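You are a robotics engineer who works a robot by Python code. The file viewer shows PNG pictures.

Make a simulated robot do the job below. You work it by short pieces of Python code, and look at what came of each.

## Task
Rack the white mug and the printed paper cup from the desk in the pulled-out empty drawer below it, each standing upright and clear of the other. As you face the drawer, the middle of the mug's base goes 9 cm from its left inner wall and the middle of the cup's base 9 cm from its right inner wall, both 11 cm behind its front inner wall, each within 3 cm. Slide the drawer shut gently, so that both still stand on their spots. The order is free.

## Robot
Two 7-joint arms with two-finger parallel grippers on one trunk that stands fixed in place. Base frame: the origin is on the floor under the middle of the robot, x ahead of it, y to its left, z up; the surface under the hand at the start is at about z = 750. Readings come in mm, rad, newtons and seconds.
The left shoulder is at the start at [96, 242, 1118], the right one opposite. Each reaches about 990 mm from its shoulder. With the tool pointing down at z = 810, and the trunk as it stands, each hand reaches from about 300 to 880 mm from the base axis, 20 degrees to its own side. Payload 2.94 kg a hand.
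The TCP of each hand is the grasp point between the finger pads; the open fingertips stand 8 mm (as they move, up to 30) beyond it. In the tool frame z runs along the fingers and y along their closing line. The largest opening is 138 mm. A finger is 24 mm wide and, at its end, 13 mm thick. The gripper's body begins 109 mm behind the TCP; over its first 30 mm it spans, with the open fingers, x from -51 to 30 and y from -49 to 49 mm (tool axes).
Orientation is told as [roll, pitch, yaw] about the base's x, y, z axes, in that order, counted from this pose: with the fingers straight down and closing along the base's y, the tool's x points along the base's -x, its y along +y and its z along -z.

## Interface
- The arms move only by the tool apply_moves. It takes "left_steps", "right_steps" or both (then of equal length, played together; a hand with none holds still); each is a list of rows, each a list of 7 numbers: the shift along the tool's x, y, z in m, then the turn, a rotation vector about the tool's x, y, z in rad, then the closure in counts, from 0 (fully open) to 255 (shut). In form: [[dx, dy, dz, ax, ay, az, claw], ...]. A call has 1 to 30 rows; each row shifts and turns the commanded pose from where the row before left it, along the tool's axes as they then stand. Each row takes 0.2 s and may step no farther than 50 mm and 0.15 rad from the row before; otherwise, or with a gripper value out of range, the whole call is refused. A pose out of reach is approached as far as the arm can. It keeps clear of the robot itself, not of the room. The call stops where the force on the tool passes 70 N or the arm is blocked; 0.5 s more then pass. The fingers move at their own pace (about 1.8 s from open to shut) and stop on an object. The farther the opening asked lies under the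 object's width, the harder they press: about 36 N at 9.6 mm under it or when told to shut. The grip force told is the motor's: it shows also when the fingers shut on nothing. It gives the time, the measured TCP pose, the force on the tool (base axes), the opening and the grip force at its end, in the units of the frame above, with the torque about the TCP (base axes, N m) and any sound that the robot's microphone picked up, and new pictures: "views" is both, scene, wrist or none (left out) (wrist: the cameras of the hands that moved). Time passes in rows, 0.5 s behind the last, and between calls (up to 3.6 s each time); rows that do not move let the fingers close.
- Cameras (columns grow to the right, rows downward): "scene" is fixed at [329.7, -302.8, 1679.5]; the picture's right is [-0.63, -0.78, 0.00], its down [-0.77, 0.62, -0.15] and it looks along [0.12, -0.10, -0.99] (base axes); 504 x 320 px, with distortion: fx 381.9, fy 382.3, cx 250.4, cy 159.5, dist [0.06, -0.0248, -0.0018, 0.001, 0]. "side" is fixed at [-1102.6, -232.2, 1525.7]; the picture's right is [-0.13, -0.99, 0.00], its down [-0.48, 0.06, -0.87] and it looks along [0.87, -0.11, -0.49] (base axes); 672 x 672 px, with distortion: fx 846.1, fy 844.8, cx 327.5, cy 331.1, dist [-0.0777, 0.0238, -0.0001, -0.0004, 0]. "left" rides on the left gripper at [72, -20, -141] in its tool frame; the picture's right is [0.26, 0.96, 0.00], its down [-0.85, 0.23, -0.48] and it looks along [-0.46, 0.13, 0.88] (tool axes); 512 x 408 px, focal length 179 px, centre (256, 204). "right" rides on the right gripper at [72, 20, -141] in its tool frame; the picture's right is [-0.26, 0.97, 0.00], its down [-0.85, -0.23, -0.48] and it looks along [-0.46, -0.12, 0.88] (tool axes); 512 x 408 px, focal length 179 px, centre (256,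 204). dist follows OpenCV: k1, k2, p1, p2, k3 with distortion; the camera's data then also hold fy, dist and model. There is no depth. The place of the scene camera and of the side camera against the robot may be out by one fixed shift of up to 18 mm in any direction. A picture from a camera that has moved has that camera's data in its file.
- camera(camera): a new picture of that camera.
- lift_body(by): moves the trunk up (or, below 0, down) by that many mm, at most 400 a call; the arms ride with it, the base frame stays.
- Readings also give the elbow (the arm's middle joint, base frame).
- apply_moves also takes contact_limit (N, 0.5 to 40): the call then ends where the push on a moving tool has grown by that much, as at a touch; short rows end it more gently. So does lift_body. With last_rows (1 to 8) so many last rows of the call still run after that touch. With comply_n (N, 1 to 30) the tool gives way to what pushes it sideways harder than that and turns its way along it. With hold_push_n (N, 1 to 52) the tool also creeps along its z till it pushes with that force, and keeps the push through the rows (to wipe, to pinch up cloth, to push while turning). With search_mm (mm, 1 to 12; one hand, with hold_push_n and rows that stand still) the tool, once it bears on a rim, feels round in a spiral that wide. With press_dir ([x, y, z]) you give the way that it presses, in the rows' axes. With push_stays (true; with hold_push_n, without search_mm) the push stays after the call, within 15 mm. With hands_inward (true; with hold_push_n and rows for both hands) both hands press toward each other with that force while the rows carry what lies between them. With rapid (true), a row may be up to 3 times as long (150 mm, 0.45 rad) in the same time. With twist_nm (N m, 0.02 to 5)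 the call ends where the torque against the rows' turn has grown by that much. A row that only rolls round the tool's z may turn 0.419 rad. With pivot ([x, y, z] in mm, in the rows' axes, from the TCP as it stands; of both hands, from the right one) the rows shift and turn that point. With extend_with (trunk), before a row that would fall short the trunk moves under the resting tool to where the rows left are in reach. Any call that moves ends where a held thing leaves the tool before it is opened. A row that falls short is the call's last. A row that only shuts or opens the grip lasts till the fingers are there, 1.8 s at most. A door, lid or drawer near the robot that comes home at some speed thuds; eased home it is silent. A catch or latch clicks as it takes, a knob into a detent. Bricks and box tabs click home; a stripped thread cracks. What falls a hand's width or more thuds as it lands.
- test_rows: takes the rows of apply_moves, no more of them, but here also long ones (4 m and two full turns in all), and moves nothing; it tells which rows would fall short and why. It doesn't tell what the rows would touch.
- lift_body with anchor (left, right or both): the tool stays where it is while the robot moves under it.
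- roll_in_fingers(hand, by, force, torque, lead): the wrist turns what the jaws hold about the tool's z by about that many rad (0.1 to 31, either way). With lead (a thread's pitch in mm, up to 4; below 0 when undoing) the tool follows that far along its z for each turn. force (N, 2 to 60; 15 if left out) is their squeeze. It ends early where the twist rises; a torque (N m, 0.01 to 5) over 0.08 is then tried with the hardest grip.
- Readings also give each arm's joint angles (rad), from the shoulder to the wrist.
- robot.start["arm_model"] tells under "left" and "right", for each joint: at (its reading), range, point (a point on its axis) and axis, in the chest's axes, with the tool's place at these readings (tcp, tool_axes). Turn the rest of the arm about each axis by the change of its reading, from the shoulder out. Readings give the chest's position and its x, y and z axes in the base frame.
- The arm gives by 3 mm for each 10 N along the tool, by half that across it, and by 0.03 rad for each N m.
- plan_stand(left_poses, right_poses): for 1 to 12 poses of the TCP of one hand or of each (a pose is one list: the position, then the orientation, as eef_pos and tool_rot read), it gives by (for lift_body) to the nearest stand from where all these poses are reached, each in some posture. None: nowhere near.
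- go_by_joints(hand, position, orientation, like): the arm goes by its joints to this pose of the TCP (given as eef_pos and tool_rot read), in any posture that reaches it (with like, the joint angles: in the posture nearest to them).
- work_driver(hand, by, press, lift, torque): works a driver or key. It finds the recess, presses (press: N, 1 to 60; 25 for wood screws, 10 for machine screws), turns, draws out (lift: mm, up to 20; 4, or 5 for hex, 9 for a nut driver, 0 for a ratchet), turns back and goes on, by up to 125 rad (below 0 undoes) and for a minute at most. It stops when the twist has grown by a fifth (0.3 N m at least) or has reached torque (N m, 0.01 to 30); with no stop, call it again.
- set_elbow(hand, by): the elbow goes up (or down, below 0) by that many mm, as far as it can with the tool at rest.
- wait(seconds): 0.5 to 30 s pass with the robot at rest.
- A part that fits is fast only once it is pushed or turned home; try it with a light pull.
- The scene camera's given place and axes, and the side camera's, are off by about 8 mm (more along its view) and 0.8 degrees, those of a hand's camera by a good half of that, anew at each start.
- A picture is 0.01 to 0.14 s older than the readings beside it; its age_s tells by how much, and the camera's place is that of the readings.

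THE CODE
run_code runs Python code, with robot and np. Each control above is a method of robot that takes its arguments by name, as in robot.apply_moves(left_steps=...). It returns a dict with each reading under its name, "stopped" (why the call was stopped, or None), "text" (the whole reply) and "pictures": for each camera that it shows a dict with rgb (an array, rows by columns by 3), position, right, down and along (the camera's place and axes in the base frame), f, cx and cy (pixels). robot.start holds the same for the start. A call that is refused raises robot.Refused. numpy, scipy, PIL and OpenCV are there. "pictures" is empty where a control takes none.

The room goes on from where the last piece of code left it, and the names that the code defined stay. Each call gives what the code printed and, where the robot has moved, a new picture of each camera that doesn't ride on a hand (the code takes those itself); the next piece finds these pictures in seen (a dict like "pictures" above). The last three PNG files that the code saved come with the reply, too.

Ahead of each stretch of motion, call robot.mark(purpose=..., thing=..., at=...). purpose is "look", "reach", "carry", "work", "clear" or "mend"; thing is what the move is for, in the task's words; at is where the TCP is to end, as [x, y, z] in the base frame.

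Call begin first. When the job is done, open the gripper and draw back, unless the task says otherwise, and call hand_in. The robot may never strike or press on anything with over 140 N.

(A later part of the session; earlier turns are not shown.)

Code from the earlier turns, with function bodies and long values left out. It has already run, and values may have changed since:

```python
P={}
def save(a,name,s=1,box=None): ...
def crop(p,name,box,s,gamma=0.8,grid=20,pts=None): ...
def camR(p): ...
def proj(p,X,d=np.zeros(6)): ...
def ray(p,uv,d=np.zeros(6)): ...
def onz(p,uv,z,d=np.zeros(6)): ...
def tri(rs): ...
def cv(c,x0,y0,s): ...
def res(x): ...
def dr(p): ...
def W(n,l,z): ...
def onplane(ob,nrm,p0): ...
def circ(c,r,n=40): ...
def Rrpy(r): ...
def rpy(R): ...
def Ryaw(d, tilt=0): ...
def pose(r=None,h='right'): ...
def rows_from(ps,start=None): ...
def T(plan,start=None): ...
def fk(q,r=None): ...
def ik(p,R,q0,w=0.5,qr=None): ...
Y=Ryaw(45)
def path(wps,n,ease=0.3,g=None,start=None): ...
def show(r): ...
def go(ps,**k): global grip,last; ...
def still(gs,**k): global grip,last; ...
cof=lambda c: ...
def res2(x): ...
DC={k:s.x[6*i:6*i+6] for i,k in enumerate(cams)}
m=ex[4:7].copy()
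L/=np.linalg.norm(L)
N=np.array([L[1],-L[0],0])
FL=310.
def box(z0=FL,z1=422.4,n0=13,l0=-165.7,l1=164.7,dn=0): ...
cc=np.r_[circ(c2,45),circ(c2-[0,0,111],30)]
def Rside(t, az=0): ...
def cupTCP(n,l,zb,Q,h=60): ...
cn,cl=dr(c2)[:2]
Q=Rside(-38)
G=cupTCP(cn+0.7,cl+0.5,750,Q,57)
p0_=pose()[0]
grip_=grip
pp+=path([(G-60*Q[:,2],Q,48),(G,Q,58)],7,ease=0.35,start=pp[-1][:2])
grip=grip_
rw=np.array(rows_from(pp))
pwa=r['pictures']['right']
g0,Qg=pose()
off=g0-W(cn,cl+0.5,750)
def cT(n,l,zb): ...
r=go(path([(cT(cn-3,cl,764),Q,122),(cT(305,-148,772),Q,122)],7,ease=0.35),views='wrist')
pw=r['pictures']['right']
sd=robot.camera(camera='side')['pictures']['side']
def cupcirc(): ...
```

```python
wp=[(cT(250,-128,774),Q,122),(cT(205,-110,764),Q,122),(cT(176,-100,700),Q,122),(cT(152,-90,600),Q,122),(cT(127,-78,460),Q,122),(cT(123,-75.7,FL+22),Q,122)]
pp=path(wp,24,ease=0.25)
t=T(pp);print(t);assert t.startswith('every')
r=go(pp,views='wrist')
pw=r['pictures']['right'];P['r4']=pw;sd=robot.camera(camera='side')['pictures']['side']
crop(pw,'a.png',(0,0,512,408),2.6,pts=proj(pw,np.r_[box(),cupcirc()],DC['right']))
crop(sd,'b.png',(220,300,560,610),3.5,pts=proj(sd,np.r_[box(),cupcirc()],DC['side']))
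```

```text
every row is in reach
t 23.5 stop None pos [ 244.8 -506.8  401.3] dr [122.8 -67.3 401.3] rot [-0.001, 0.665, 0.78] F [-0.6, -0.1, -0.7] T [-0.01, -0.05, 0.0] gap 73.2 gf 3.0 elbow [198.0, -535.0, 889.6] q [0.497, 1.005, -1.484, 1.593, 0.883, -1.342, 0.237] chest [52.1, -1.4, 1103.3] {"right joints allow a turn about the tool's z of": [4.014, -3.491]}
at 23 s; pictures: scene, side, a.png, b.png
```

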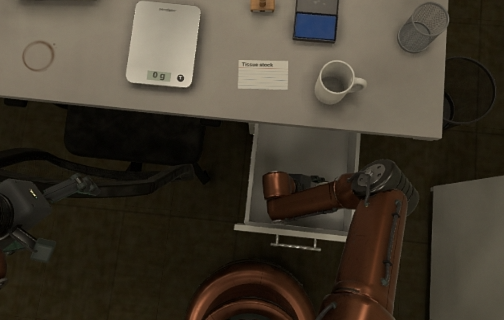

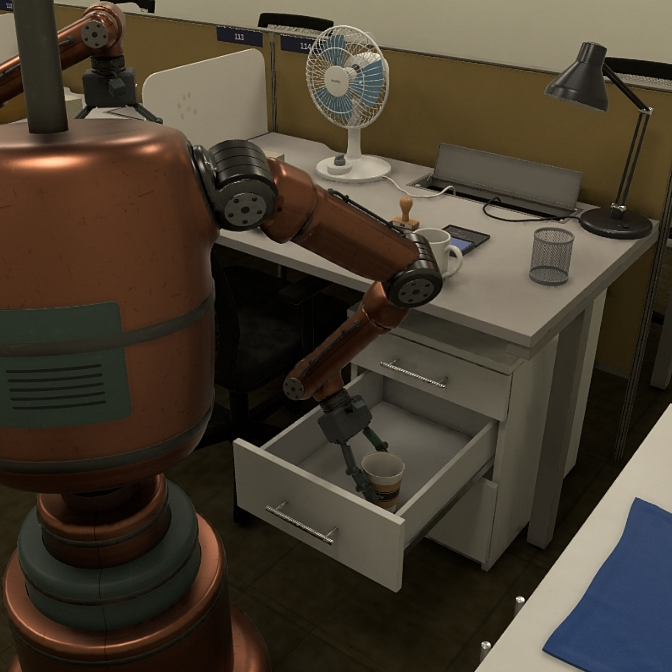

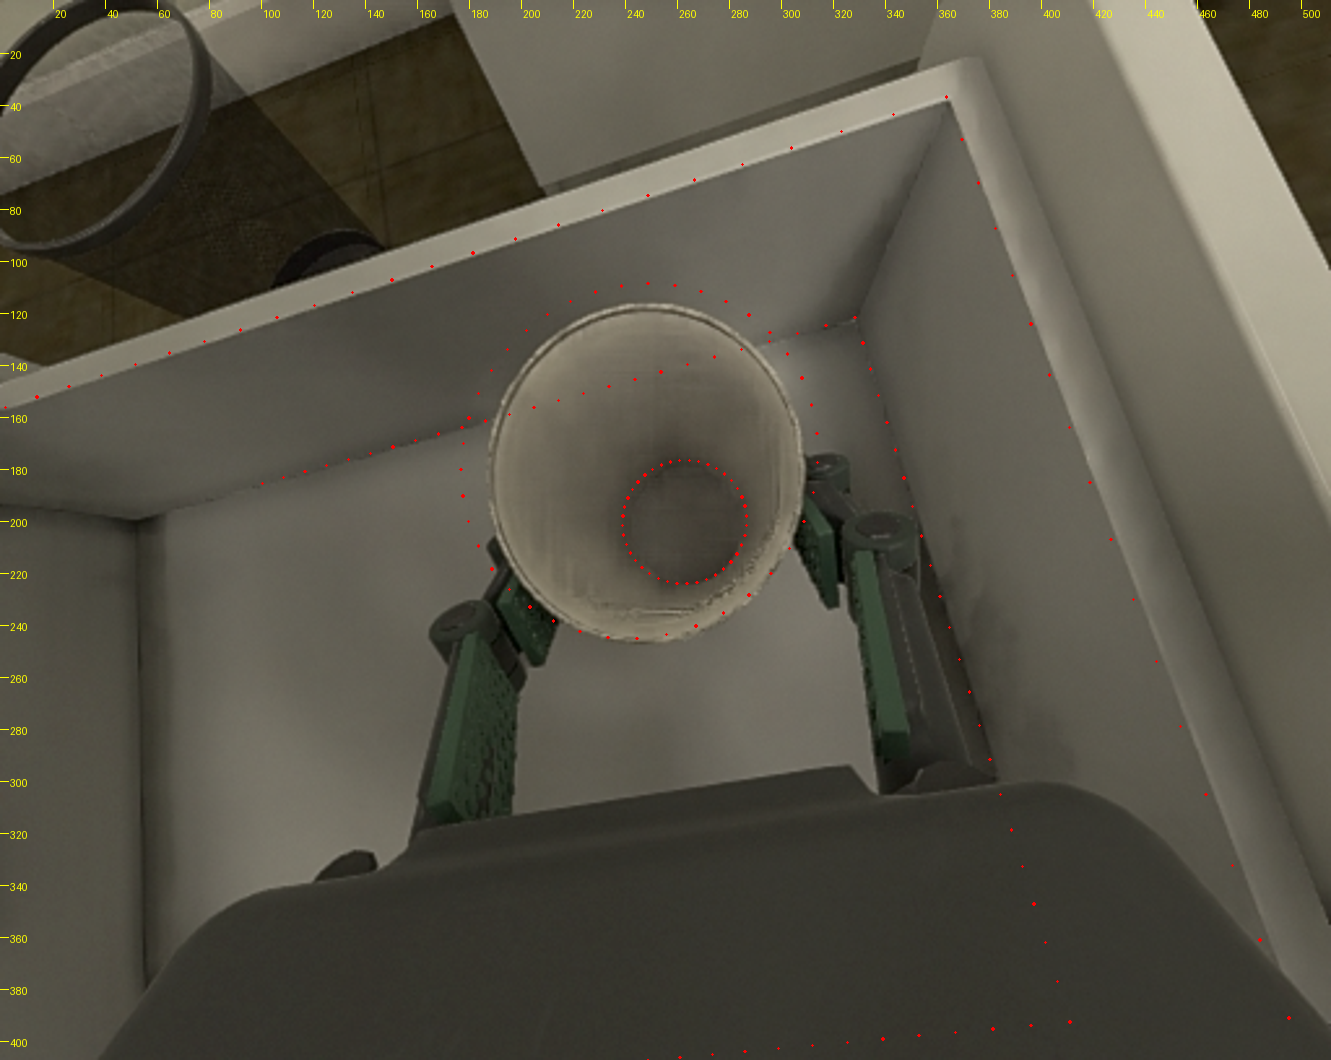

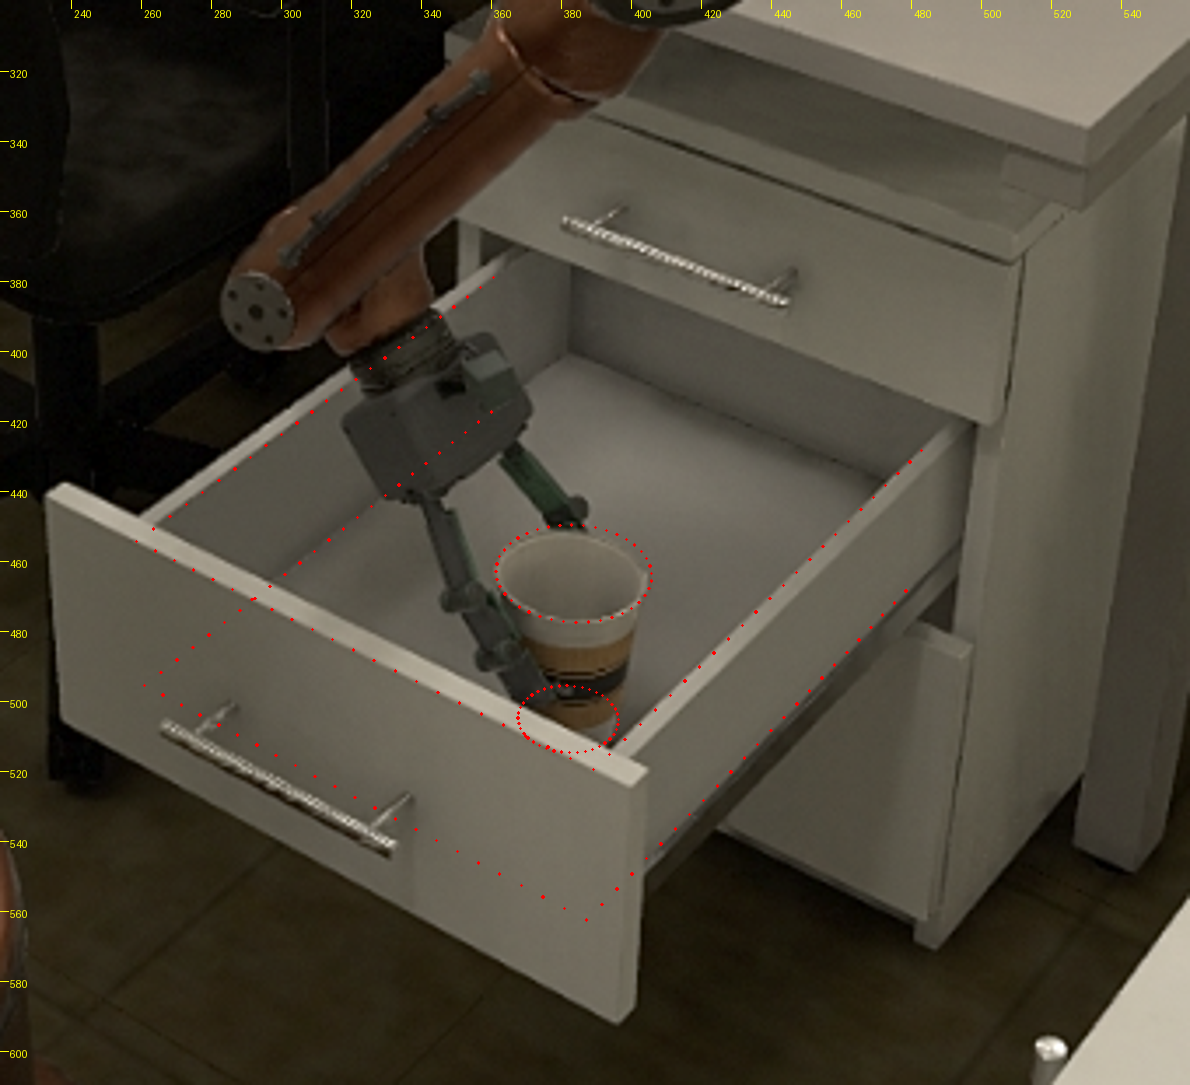

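```python
p,R=pose();print(R.T@(pw['position']-p), Qg.T@(pwa['position']-g0))
zs=[330,325,320,316.5,314,312,310.5,309,307.5,306,304.5]
r=go([(cT(123,-75.7,z),Q,122) for z in zs],contact_limit=2.0,views='wrist')
pw=r['pictures']['right'];sd=robot.camera(camera='side')['pictures']['side']
crop(pw,'a.png',(140,90,380,290),4.5,pts=proj(pw,np.r_[box()],DC['right']))
crop(sd,'b.png',(300,390,460,540),6,pts=proj(sd,np.r_[box(),cupcirc()],DC['side']))
print(dr(pose()[0]-off))
```

```text
[  69.798   20.321 -138.701] [  74.425   19.286 -141.555]
t 25.2 stop stopped in row 6 (right hand): the force on the tool changed by as much as was asked; the commanded pose now lies on the row's line, as far along as the tool got pos [ 243.6 -508.4  381.2] dr [123.1 -69.3 381.2] rot [0.002, 0.664, 0.787] F [-0.9, 0.6, -0.4] T [-0.01, 0.03, 0.02] gap 73.2 gf 2.2 elbow [201.5, -525.4, 878.0] q [0.49, 0.963, -1.491, 1.524, 0.871, -1.314, 0.216] chest [52.1, -1.3, 1103.2] {"right joints allow a turn about the tool's z of": [4.014, -3.491], 'stopped in row 6 (right hand)': "the force on the tool changed by as much as was asked; the commanded pose now lies on the row's line, as far along as the tool got"}
[124.144 -78.023 313.6  ]
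at 25 s; pictures: scene, side, a.png, b.png
```

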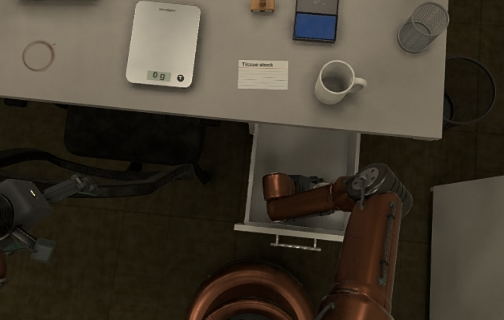

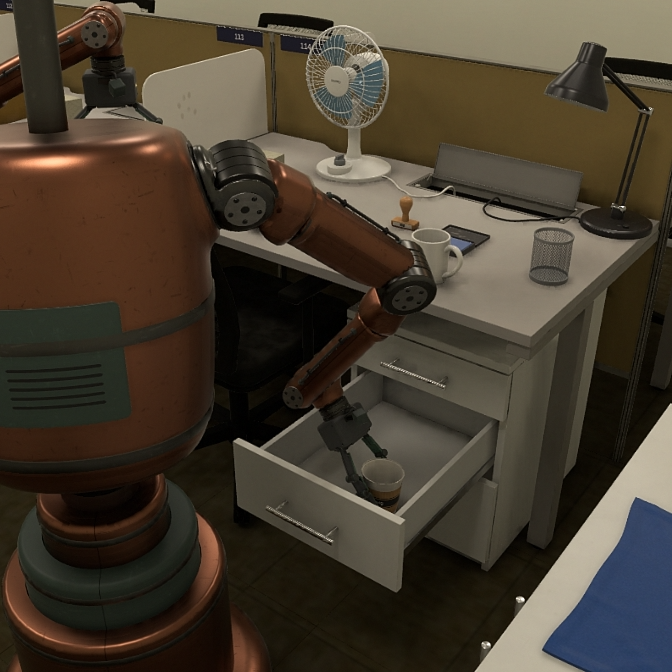

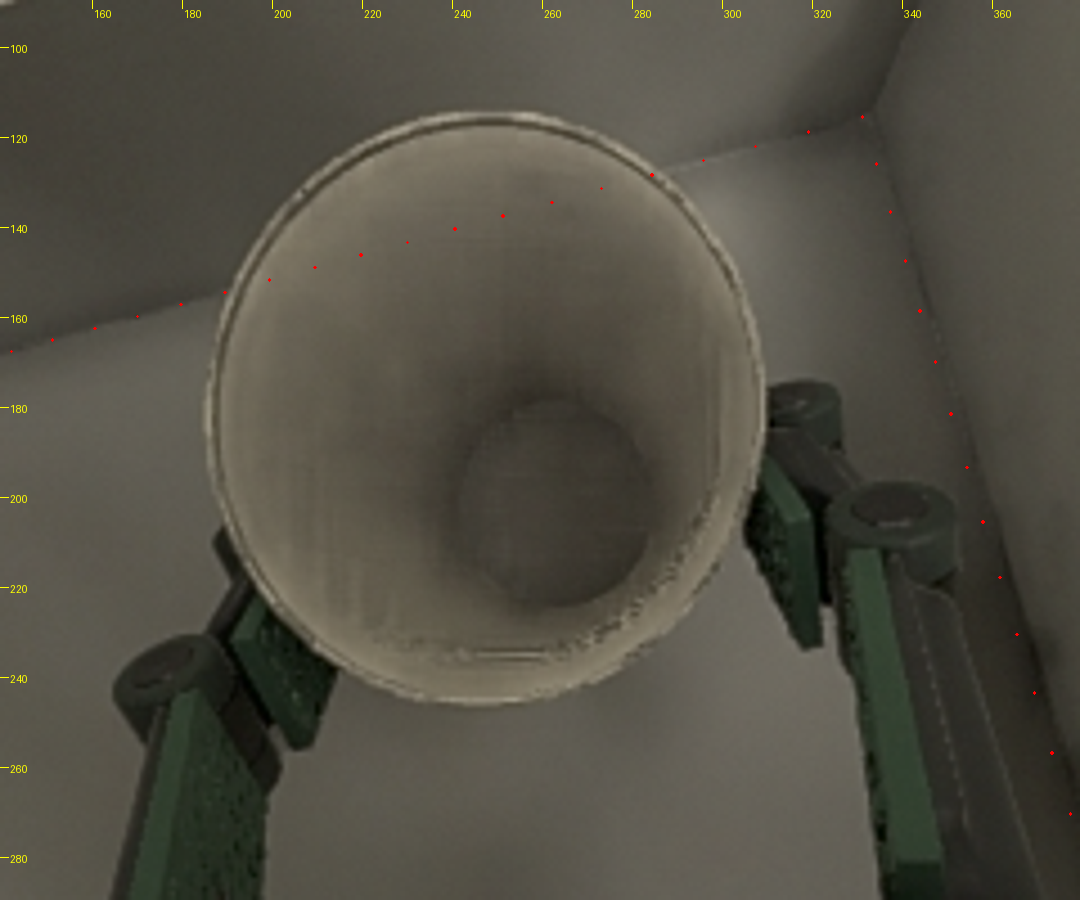

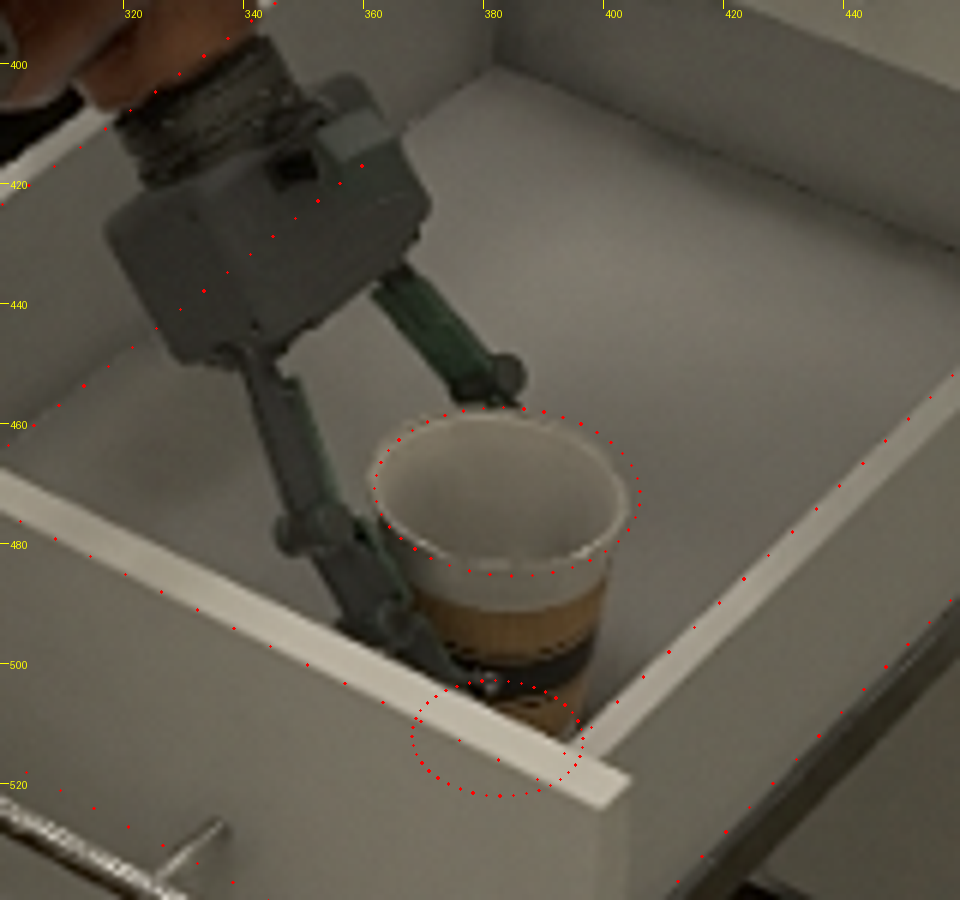

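```python
p,R=pose()
robot.mark(purpose='clear',thing='printed paper cup',at=(p-100*Q[:,2]).tolist())
pp=[(p,R,g) for g in (110,90,62,52)]
grip=52
pp+=path([(p-50*Q[:,2],Q,52),(p-95*Q[:,2]+[0,0,15],Q,52)],6,ease=0.4)
r=go(pp,views='wrist')
pw=r['pictures']['right'];sd=robot.camera(camera='side')['pictures']['side']
tc=np.r_[circ(W(123,-75.7,312+111),45),circ(W(123,-75.7,312),30)]
crop(pw,'a.png',(100,20,440,320),3.4,pts=proj(pw,np.r_[box(),tc],DC['right']))
crop(sd,'b.png',(300,390,460,540),6,pts=proj(sd,np.r_[box(),tc],DC['side']))
wp=[(W(132,-10,600),Rside(-27),52),(W(153,-12,740),Rside(-13),52),(W(180,-12,835),Rside(-5),52),(W(245,-12,897),Y,52),(W(320,-12,905),Y,52),(m+[0,0,48],Y,52)]
pp=path(wp,20,ease=0.25);print(T(pp));rw=np.array(rows_from(pp));print(np.linalg.norm(rw[:,:3],axis=1).max())
```

```text
t 28.3 stop None pos [ 287.  -464.7  471.9] dr [122.8  -7.7 471.9] rot [0.003, 0.664, 0.789] F [-0.8, 0.4, -0.3] T [0.01, 0.0, 0.02] gap 110.0 gf 0.0 elbow [222.4, -545.7, 919.8] q [0.579, 1.068, -1.415, 1.815, 0.953, -1.532, 0.293] chest [52.1, -1.4, 1103.2] {"right joints allow a turn about the tool's z of": [4.014, -3.491]}
every row is in reach
0.03950474315957951
at 28 s; pictures: scene, side, a.png, b.png
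```

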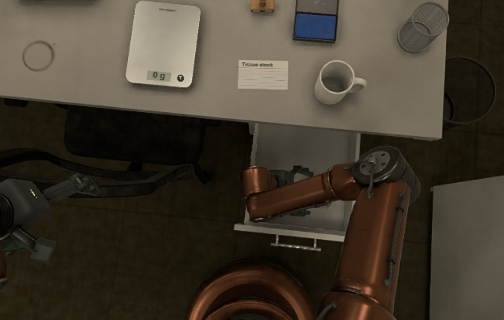

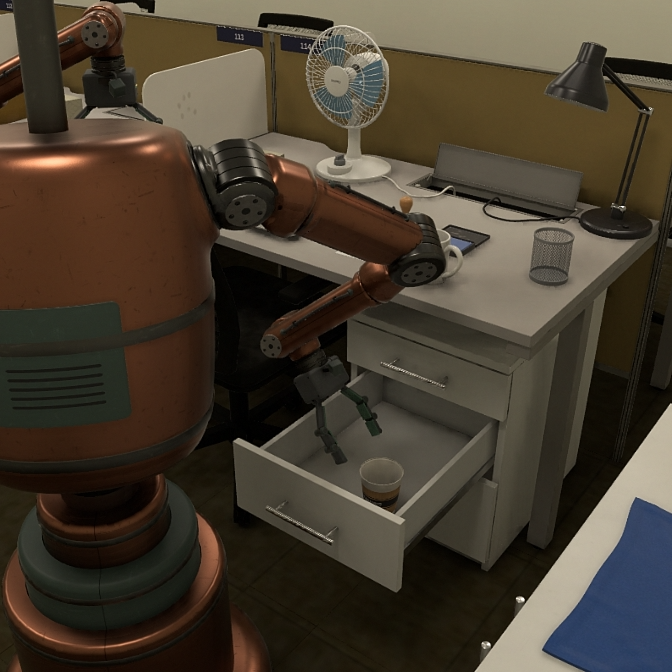

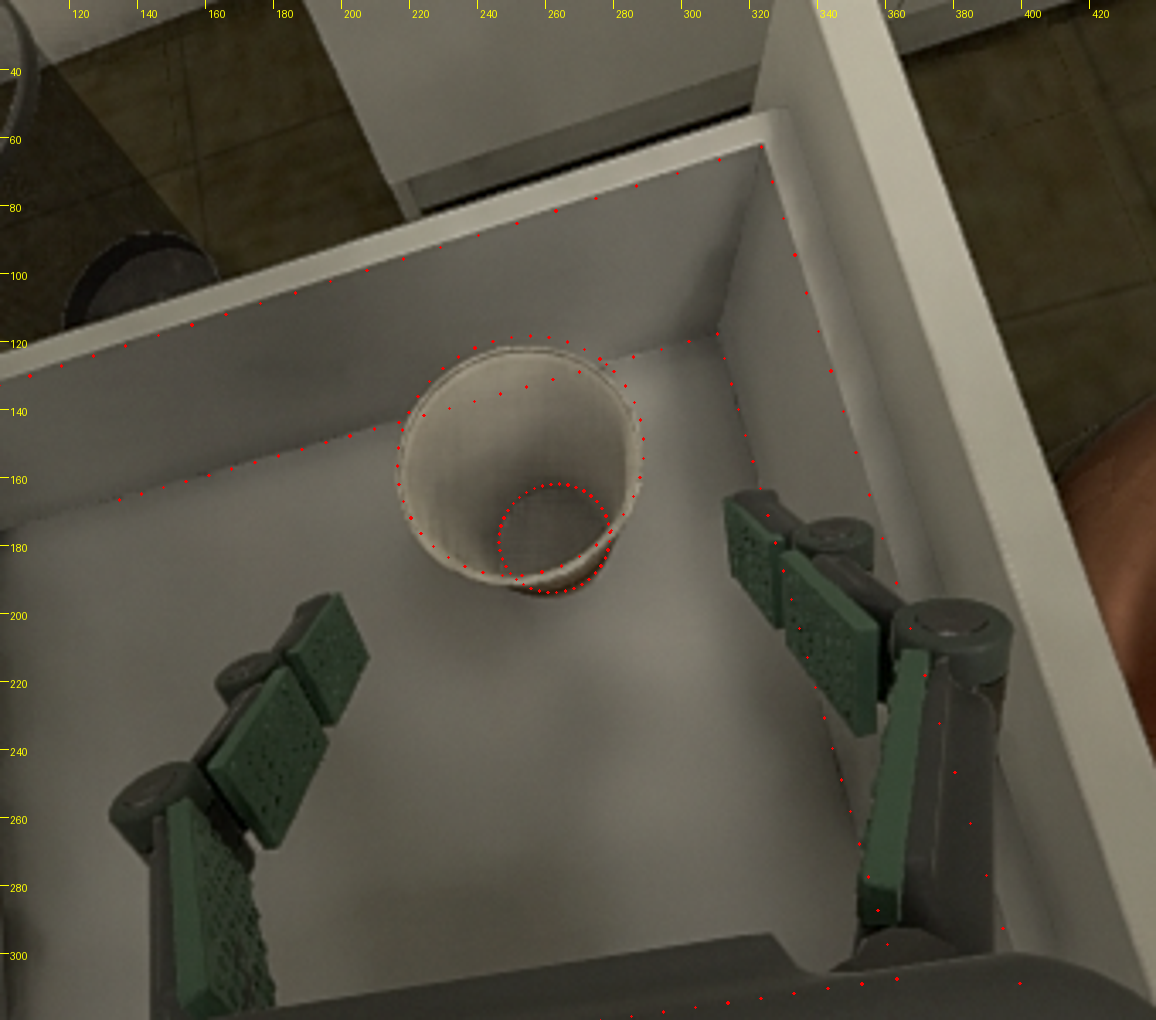

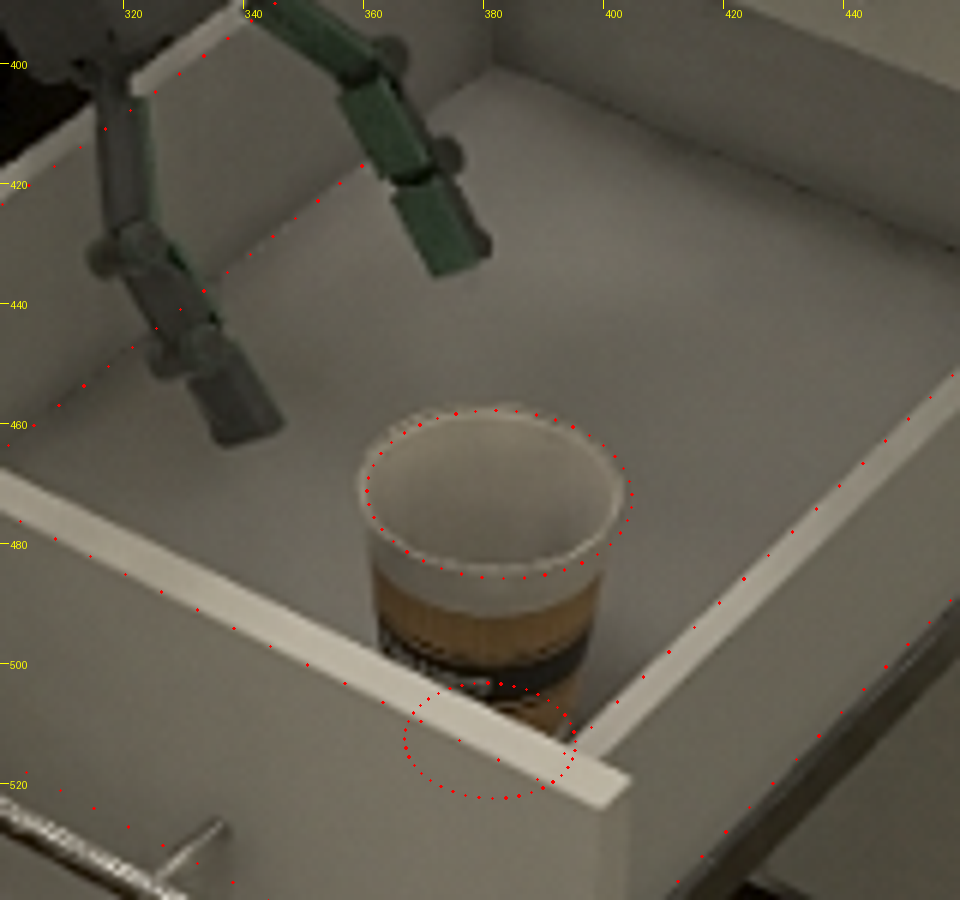

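```python
robot.mark(purpose='reach',thing='white mug',at=(m+[0,0,-15]).tolist())
r=go(pp,views='wrist')
pw=r['pictures']['right'];sd=robot.camera(camera='side')['pictures']['side']
mc=np.r_[circ(m,40),circ(m-[0,0,94],38)]
crop(pw,'a.png',(100,60,420,330),3.5,pts=proj(pw,mc,DC['right']))
crop(sd,'b.png',(350,150,530,320),6,pts=proj(sd,mc,DC['side']))
```

```text
t 33.4 stop None pos [ 452.9 -640.5  893.4] dr [364.5 -14.5 893.4] rot [-0.006, -0.004, 0.783] F [-0.1, 0.1, -0.7] T [0.02, -0.01, -0.02] gap 110.0 gf 0.1 elbow [113.4, -586.3, 1260.9] q [0.312, 2.037, -0.452, 1.824, 1.972, -1.208, -0.653] chest [52.0, -1.5, 1103.5] {"right joints allow a turn about the tool's z of": [4.014, -2.269]}
at 33 s; pictures: scene, side, a.png, b.png
```

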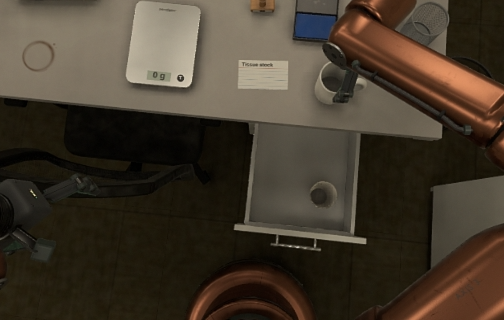

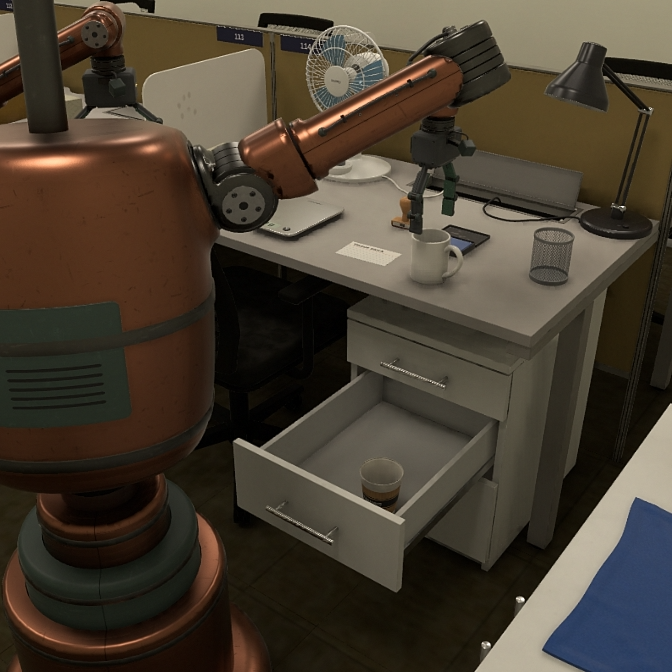

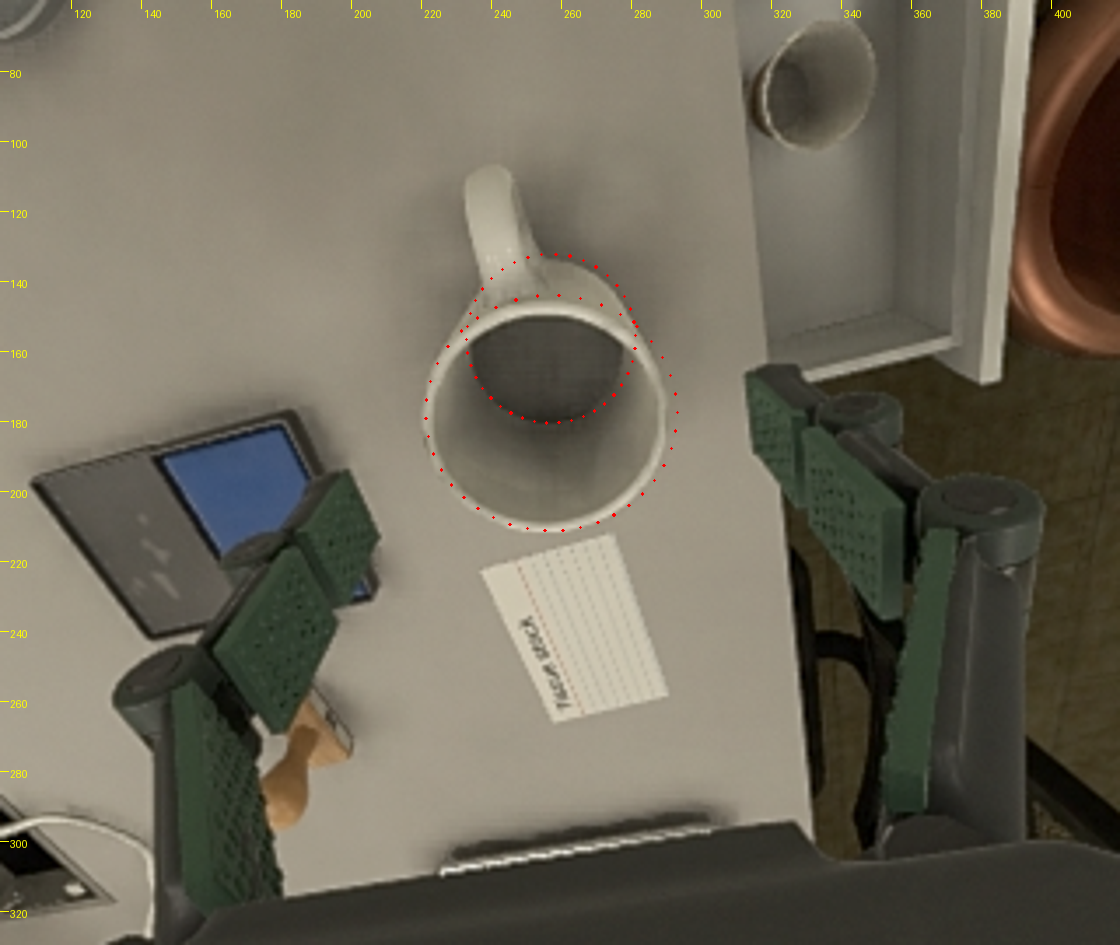

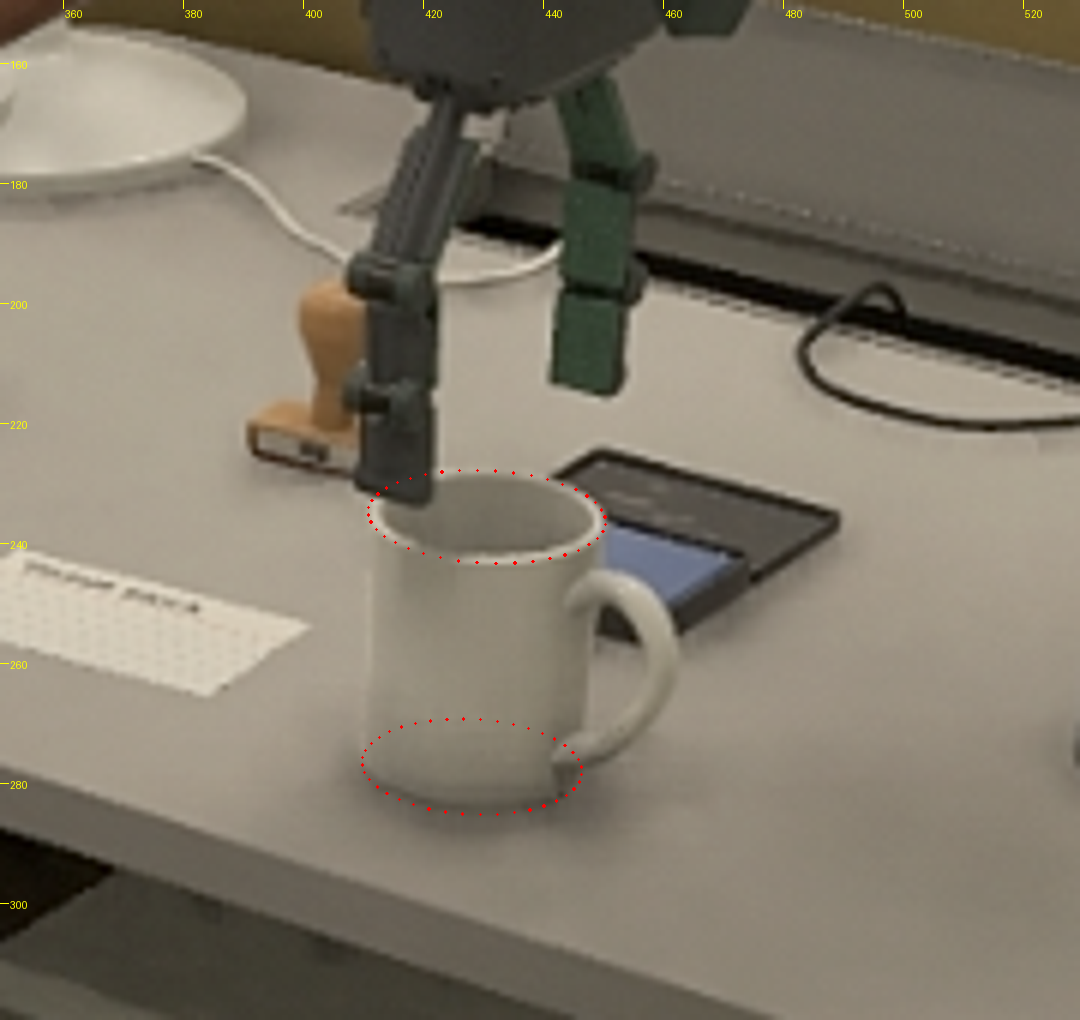

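```python
m1=m+1.0*N+0.5*L
pp=path([(m1+[0,0,20],Y,55),(m1+[0,0,-13],Y,78)],6)
pp+=[(pp[-1][0],Y,g) for g in (98,114,130)]
r=go(pp,views='wrist')
pwa=r['pictures']['right'];sd=robot.camera(camera='side')['pictures']['side']
crop(pwa,'a.png',(120,80,400,310),4,pts=proj(pwa,mc,DC['right']))
crop(sd,'b.png',(350,150,530,320),6,pts=proj(sd,mc,DC['side']))
FL=312.;hm=m1[2]-13-750
def mT(n,l,zb): return W(n,l,zb+hm)
mn,ml=dr(m1)[:2]
for ye in (45,70,20):
    wp=[(mT(mn-6,ml+1,772),Y,130),(mT(280,10,780),Y,130),(mT(205,32,768),Y,130),(mT(176,48,700),Ryaw(45+(ye-45)*.2),130),(mT(150,62,590),Ryaw(45+(ye-45)*.6),130),(mT(126,73,460),Ryaw(ye),130),(mT(123,74.7,FL+20),Ryaw(ye),130)]
    pp=path(wp,28,ease=0.25);print(ye,T(pp))
```

```text
t 36.3 stop None pos [ 455.8 -641.6  831.6] dr [367.3 -13.2 831.6] rot [0.003, -0.002, 0.781] F [-1.2, 0.8, -0.2] T [0.03, 0.03, 0.0] gap 76.6 gf 27.3 elbow [120.0, -601.5, 1212.7] q [0.276, 1.911, -0.463, 1.82, 1.841, -1.178, -0.606] chest [52.1, -1.6, 1103.4] {'left_mean force': [0.32, -0.04, -0.09], 'right_mean force': [-0.04, 0.32, 0.01], "right joints allow a turn about the tool's z of": [3.491, -2.269]}
45 every row is in reach
70 every row is in reach
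20 every row is in reach
at 36 s; pictures: scene, side, a.png, b.png
```

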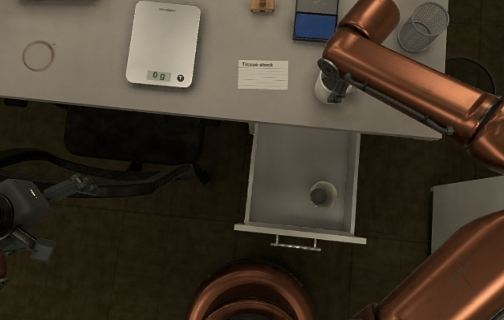

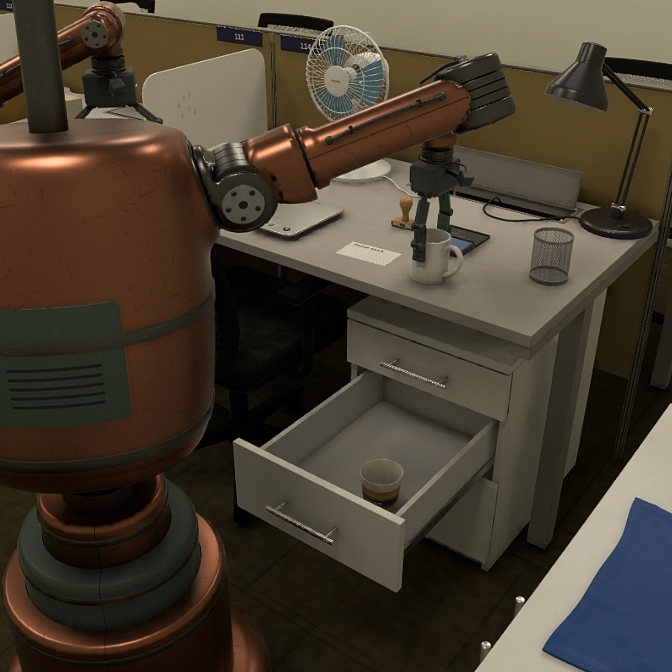

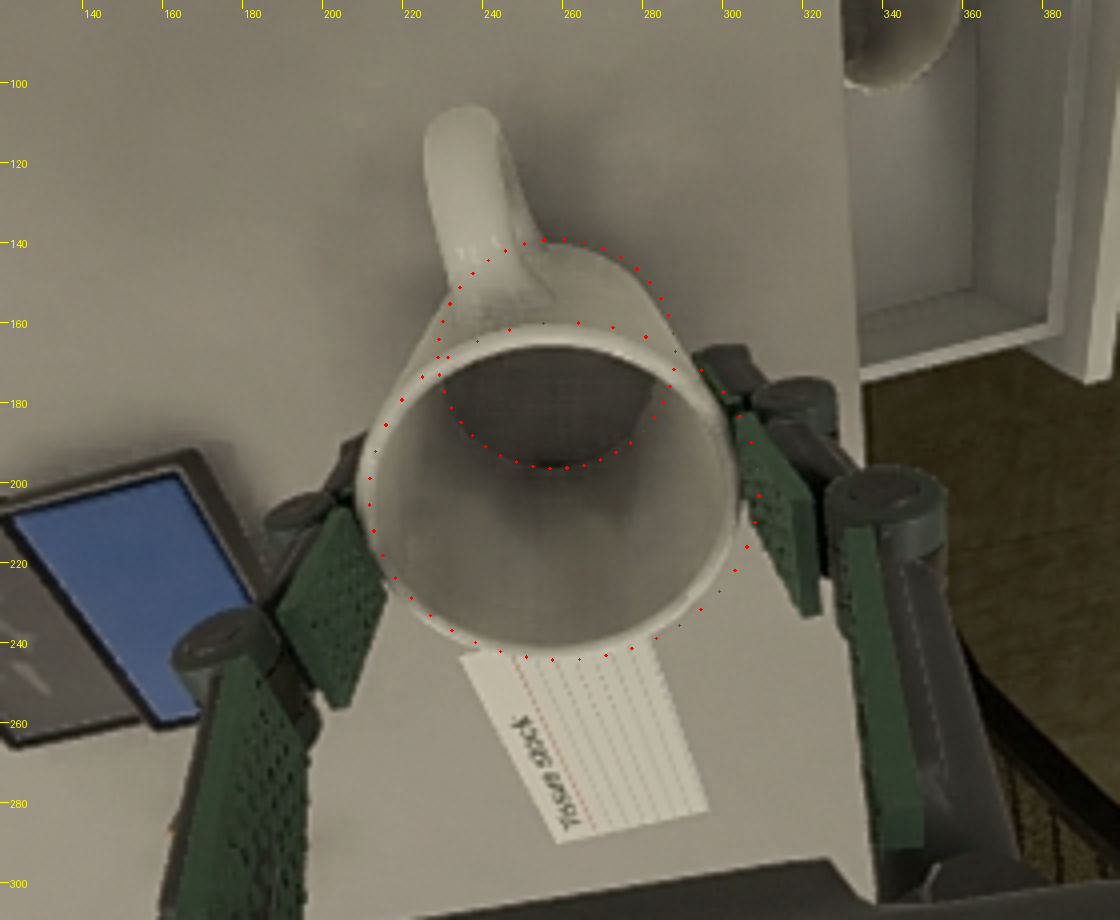

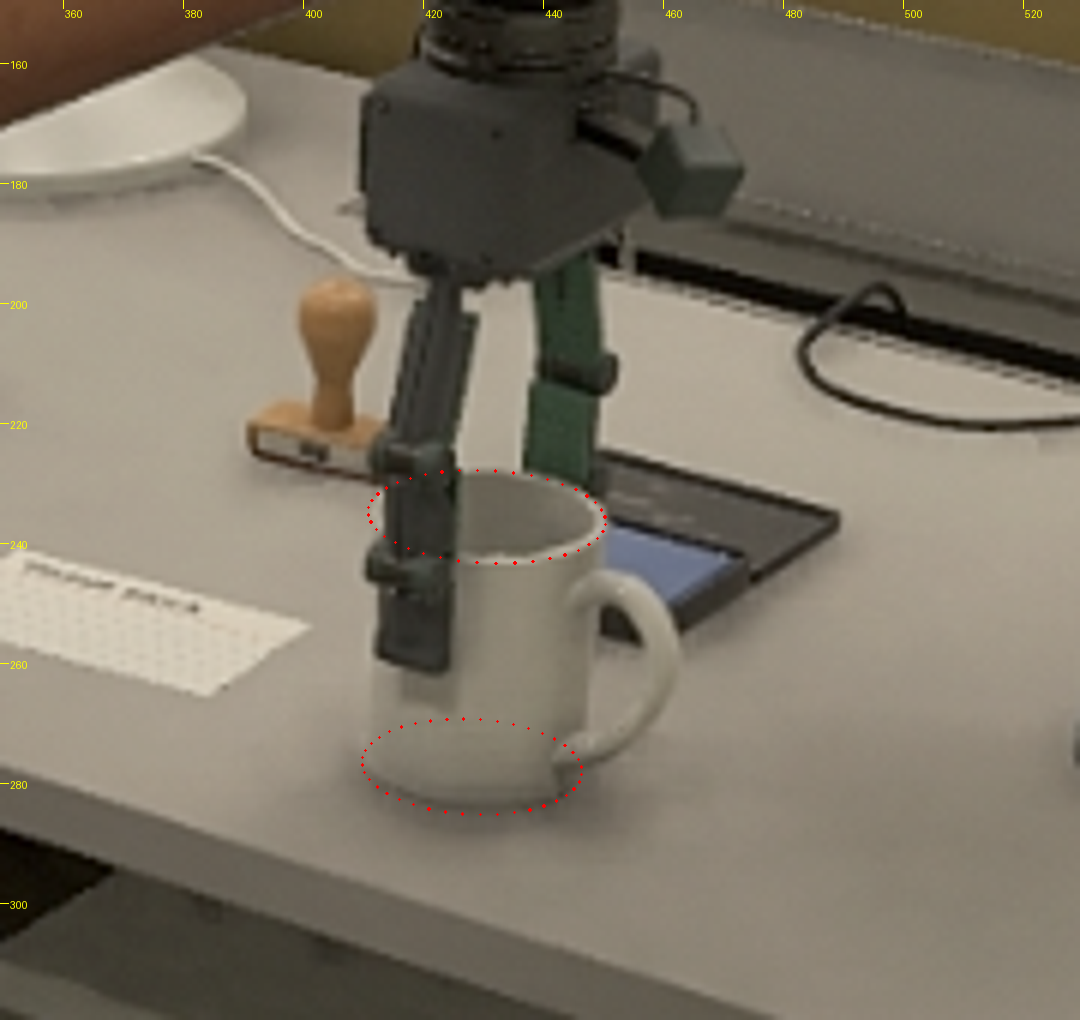

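```python
ye=65;Ym=Ryaw(ye)
robot.mark(purpose='carry',thing='white mug',at=mT(123,74.7,FL).tolist())
wp=[(mT(mn-6,ml+1,772),Y,130),(mT(280,10,780),Y,130),(mT(205,32,768),Y,130),(mT(176,48,700),Ryaw(45+(ye-45)*.2),130),(mT(150,62,590),Ryaw(45+(ye-45)*.6),130),(mT(126,73,460),Ym,130),(mT(123,74.7,FL+18),Ym,130)]
pp=path(wp,28,ease=0.25)
r=go(pp,views='wrist')
pw=r['pictures']['right'];sd=robot.camera(camera='side')['pictures']['side']
tm=np.r_[circ(W(123,74.7,FL+18+94.5),40),circ(W(123,74.7,FL+18),38)]
crop(pw,'a.png',(0,0,512,408),2.6,pts=proj(pw,np.r_[box(312),tm,tc],DC['right']))
crop(sd,'b.png',(220,300,560,610),3.5,pts=proj(sd,np.r_[box(312),tm],DC['side']))
```

```text
t 42.3 stop None pos [ 344.2 -407.2  411.4] dr [122.6  73.4 411.4] rot [0.004, 0.006, 1.134] F [-1.0, -0.3, -3.0] T [0.05, -0.01, -0.01] gap 76.6 gf 34.8 elbow [99.4, -552.0, 879.9] q [0.124, 1.019, -0.915, 1.798, 0.644, -0.991, -0.297] chest [52.3, -1.6, 1103.4] {"right joints allow a turn about the tool's z of": [4.363, -4.189]}
at 42 s; pictures: scene, side, a.png, b.png
```

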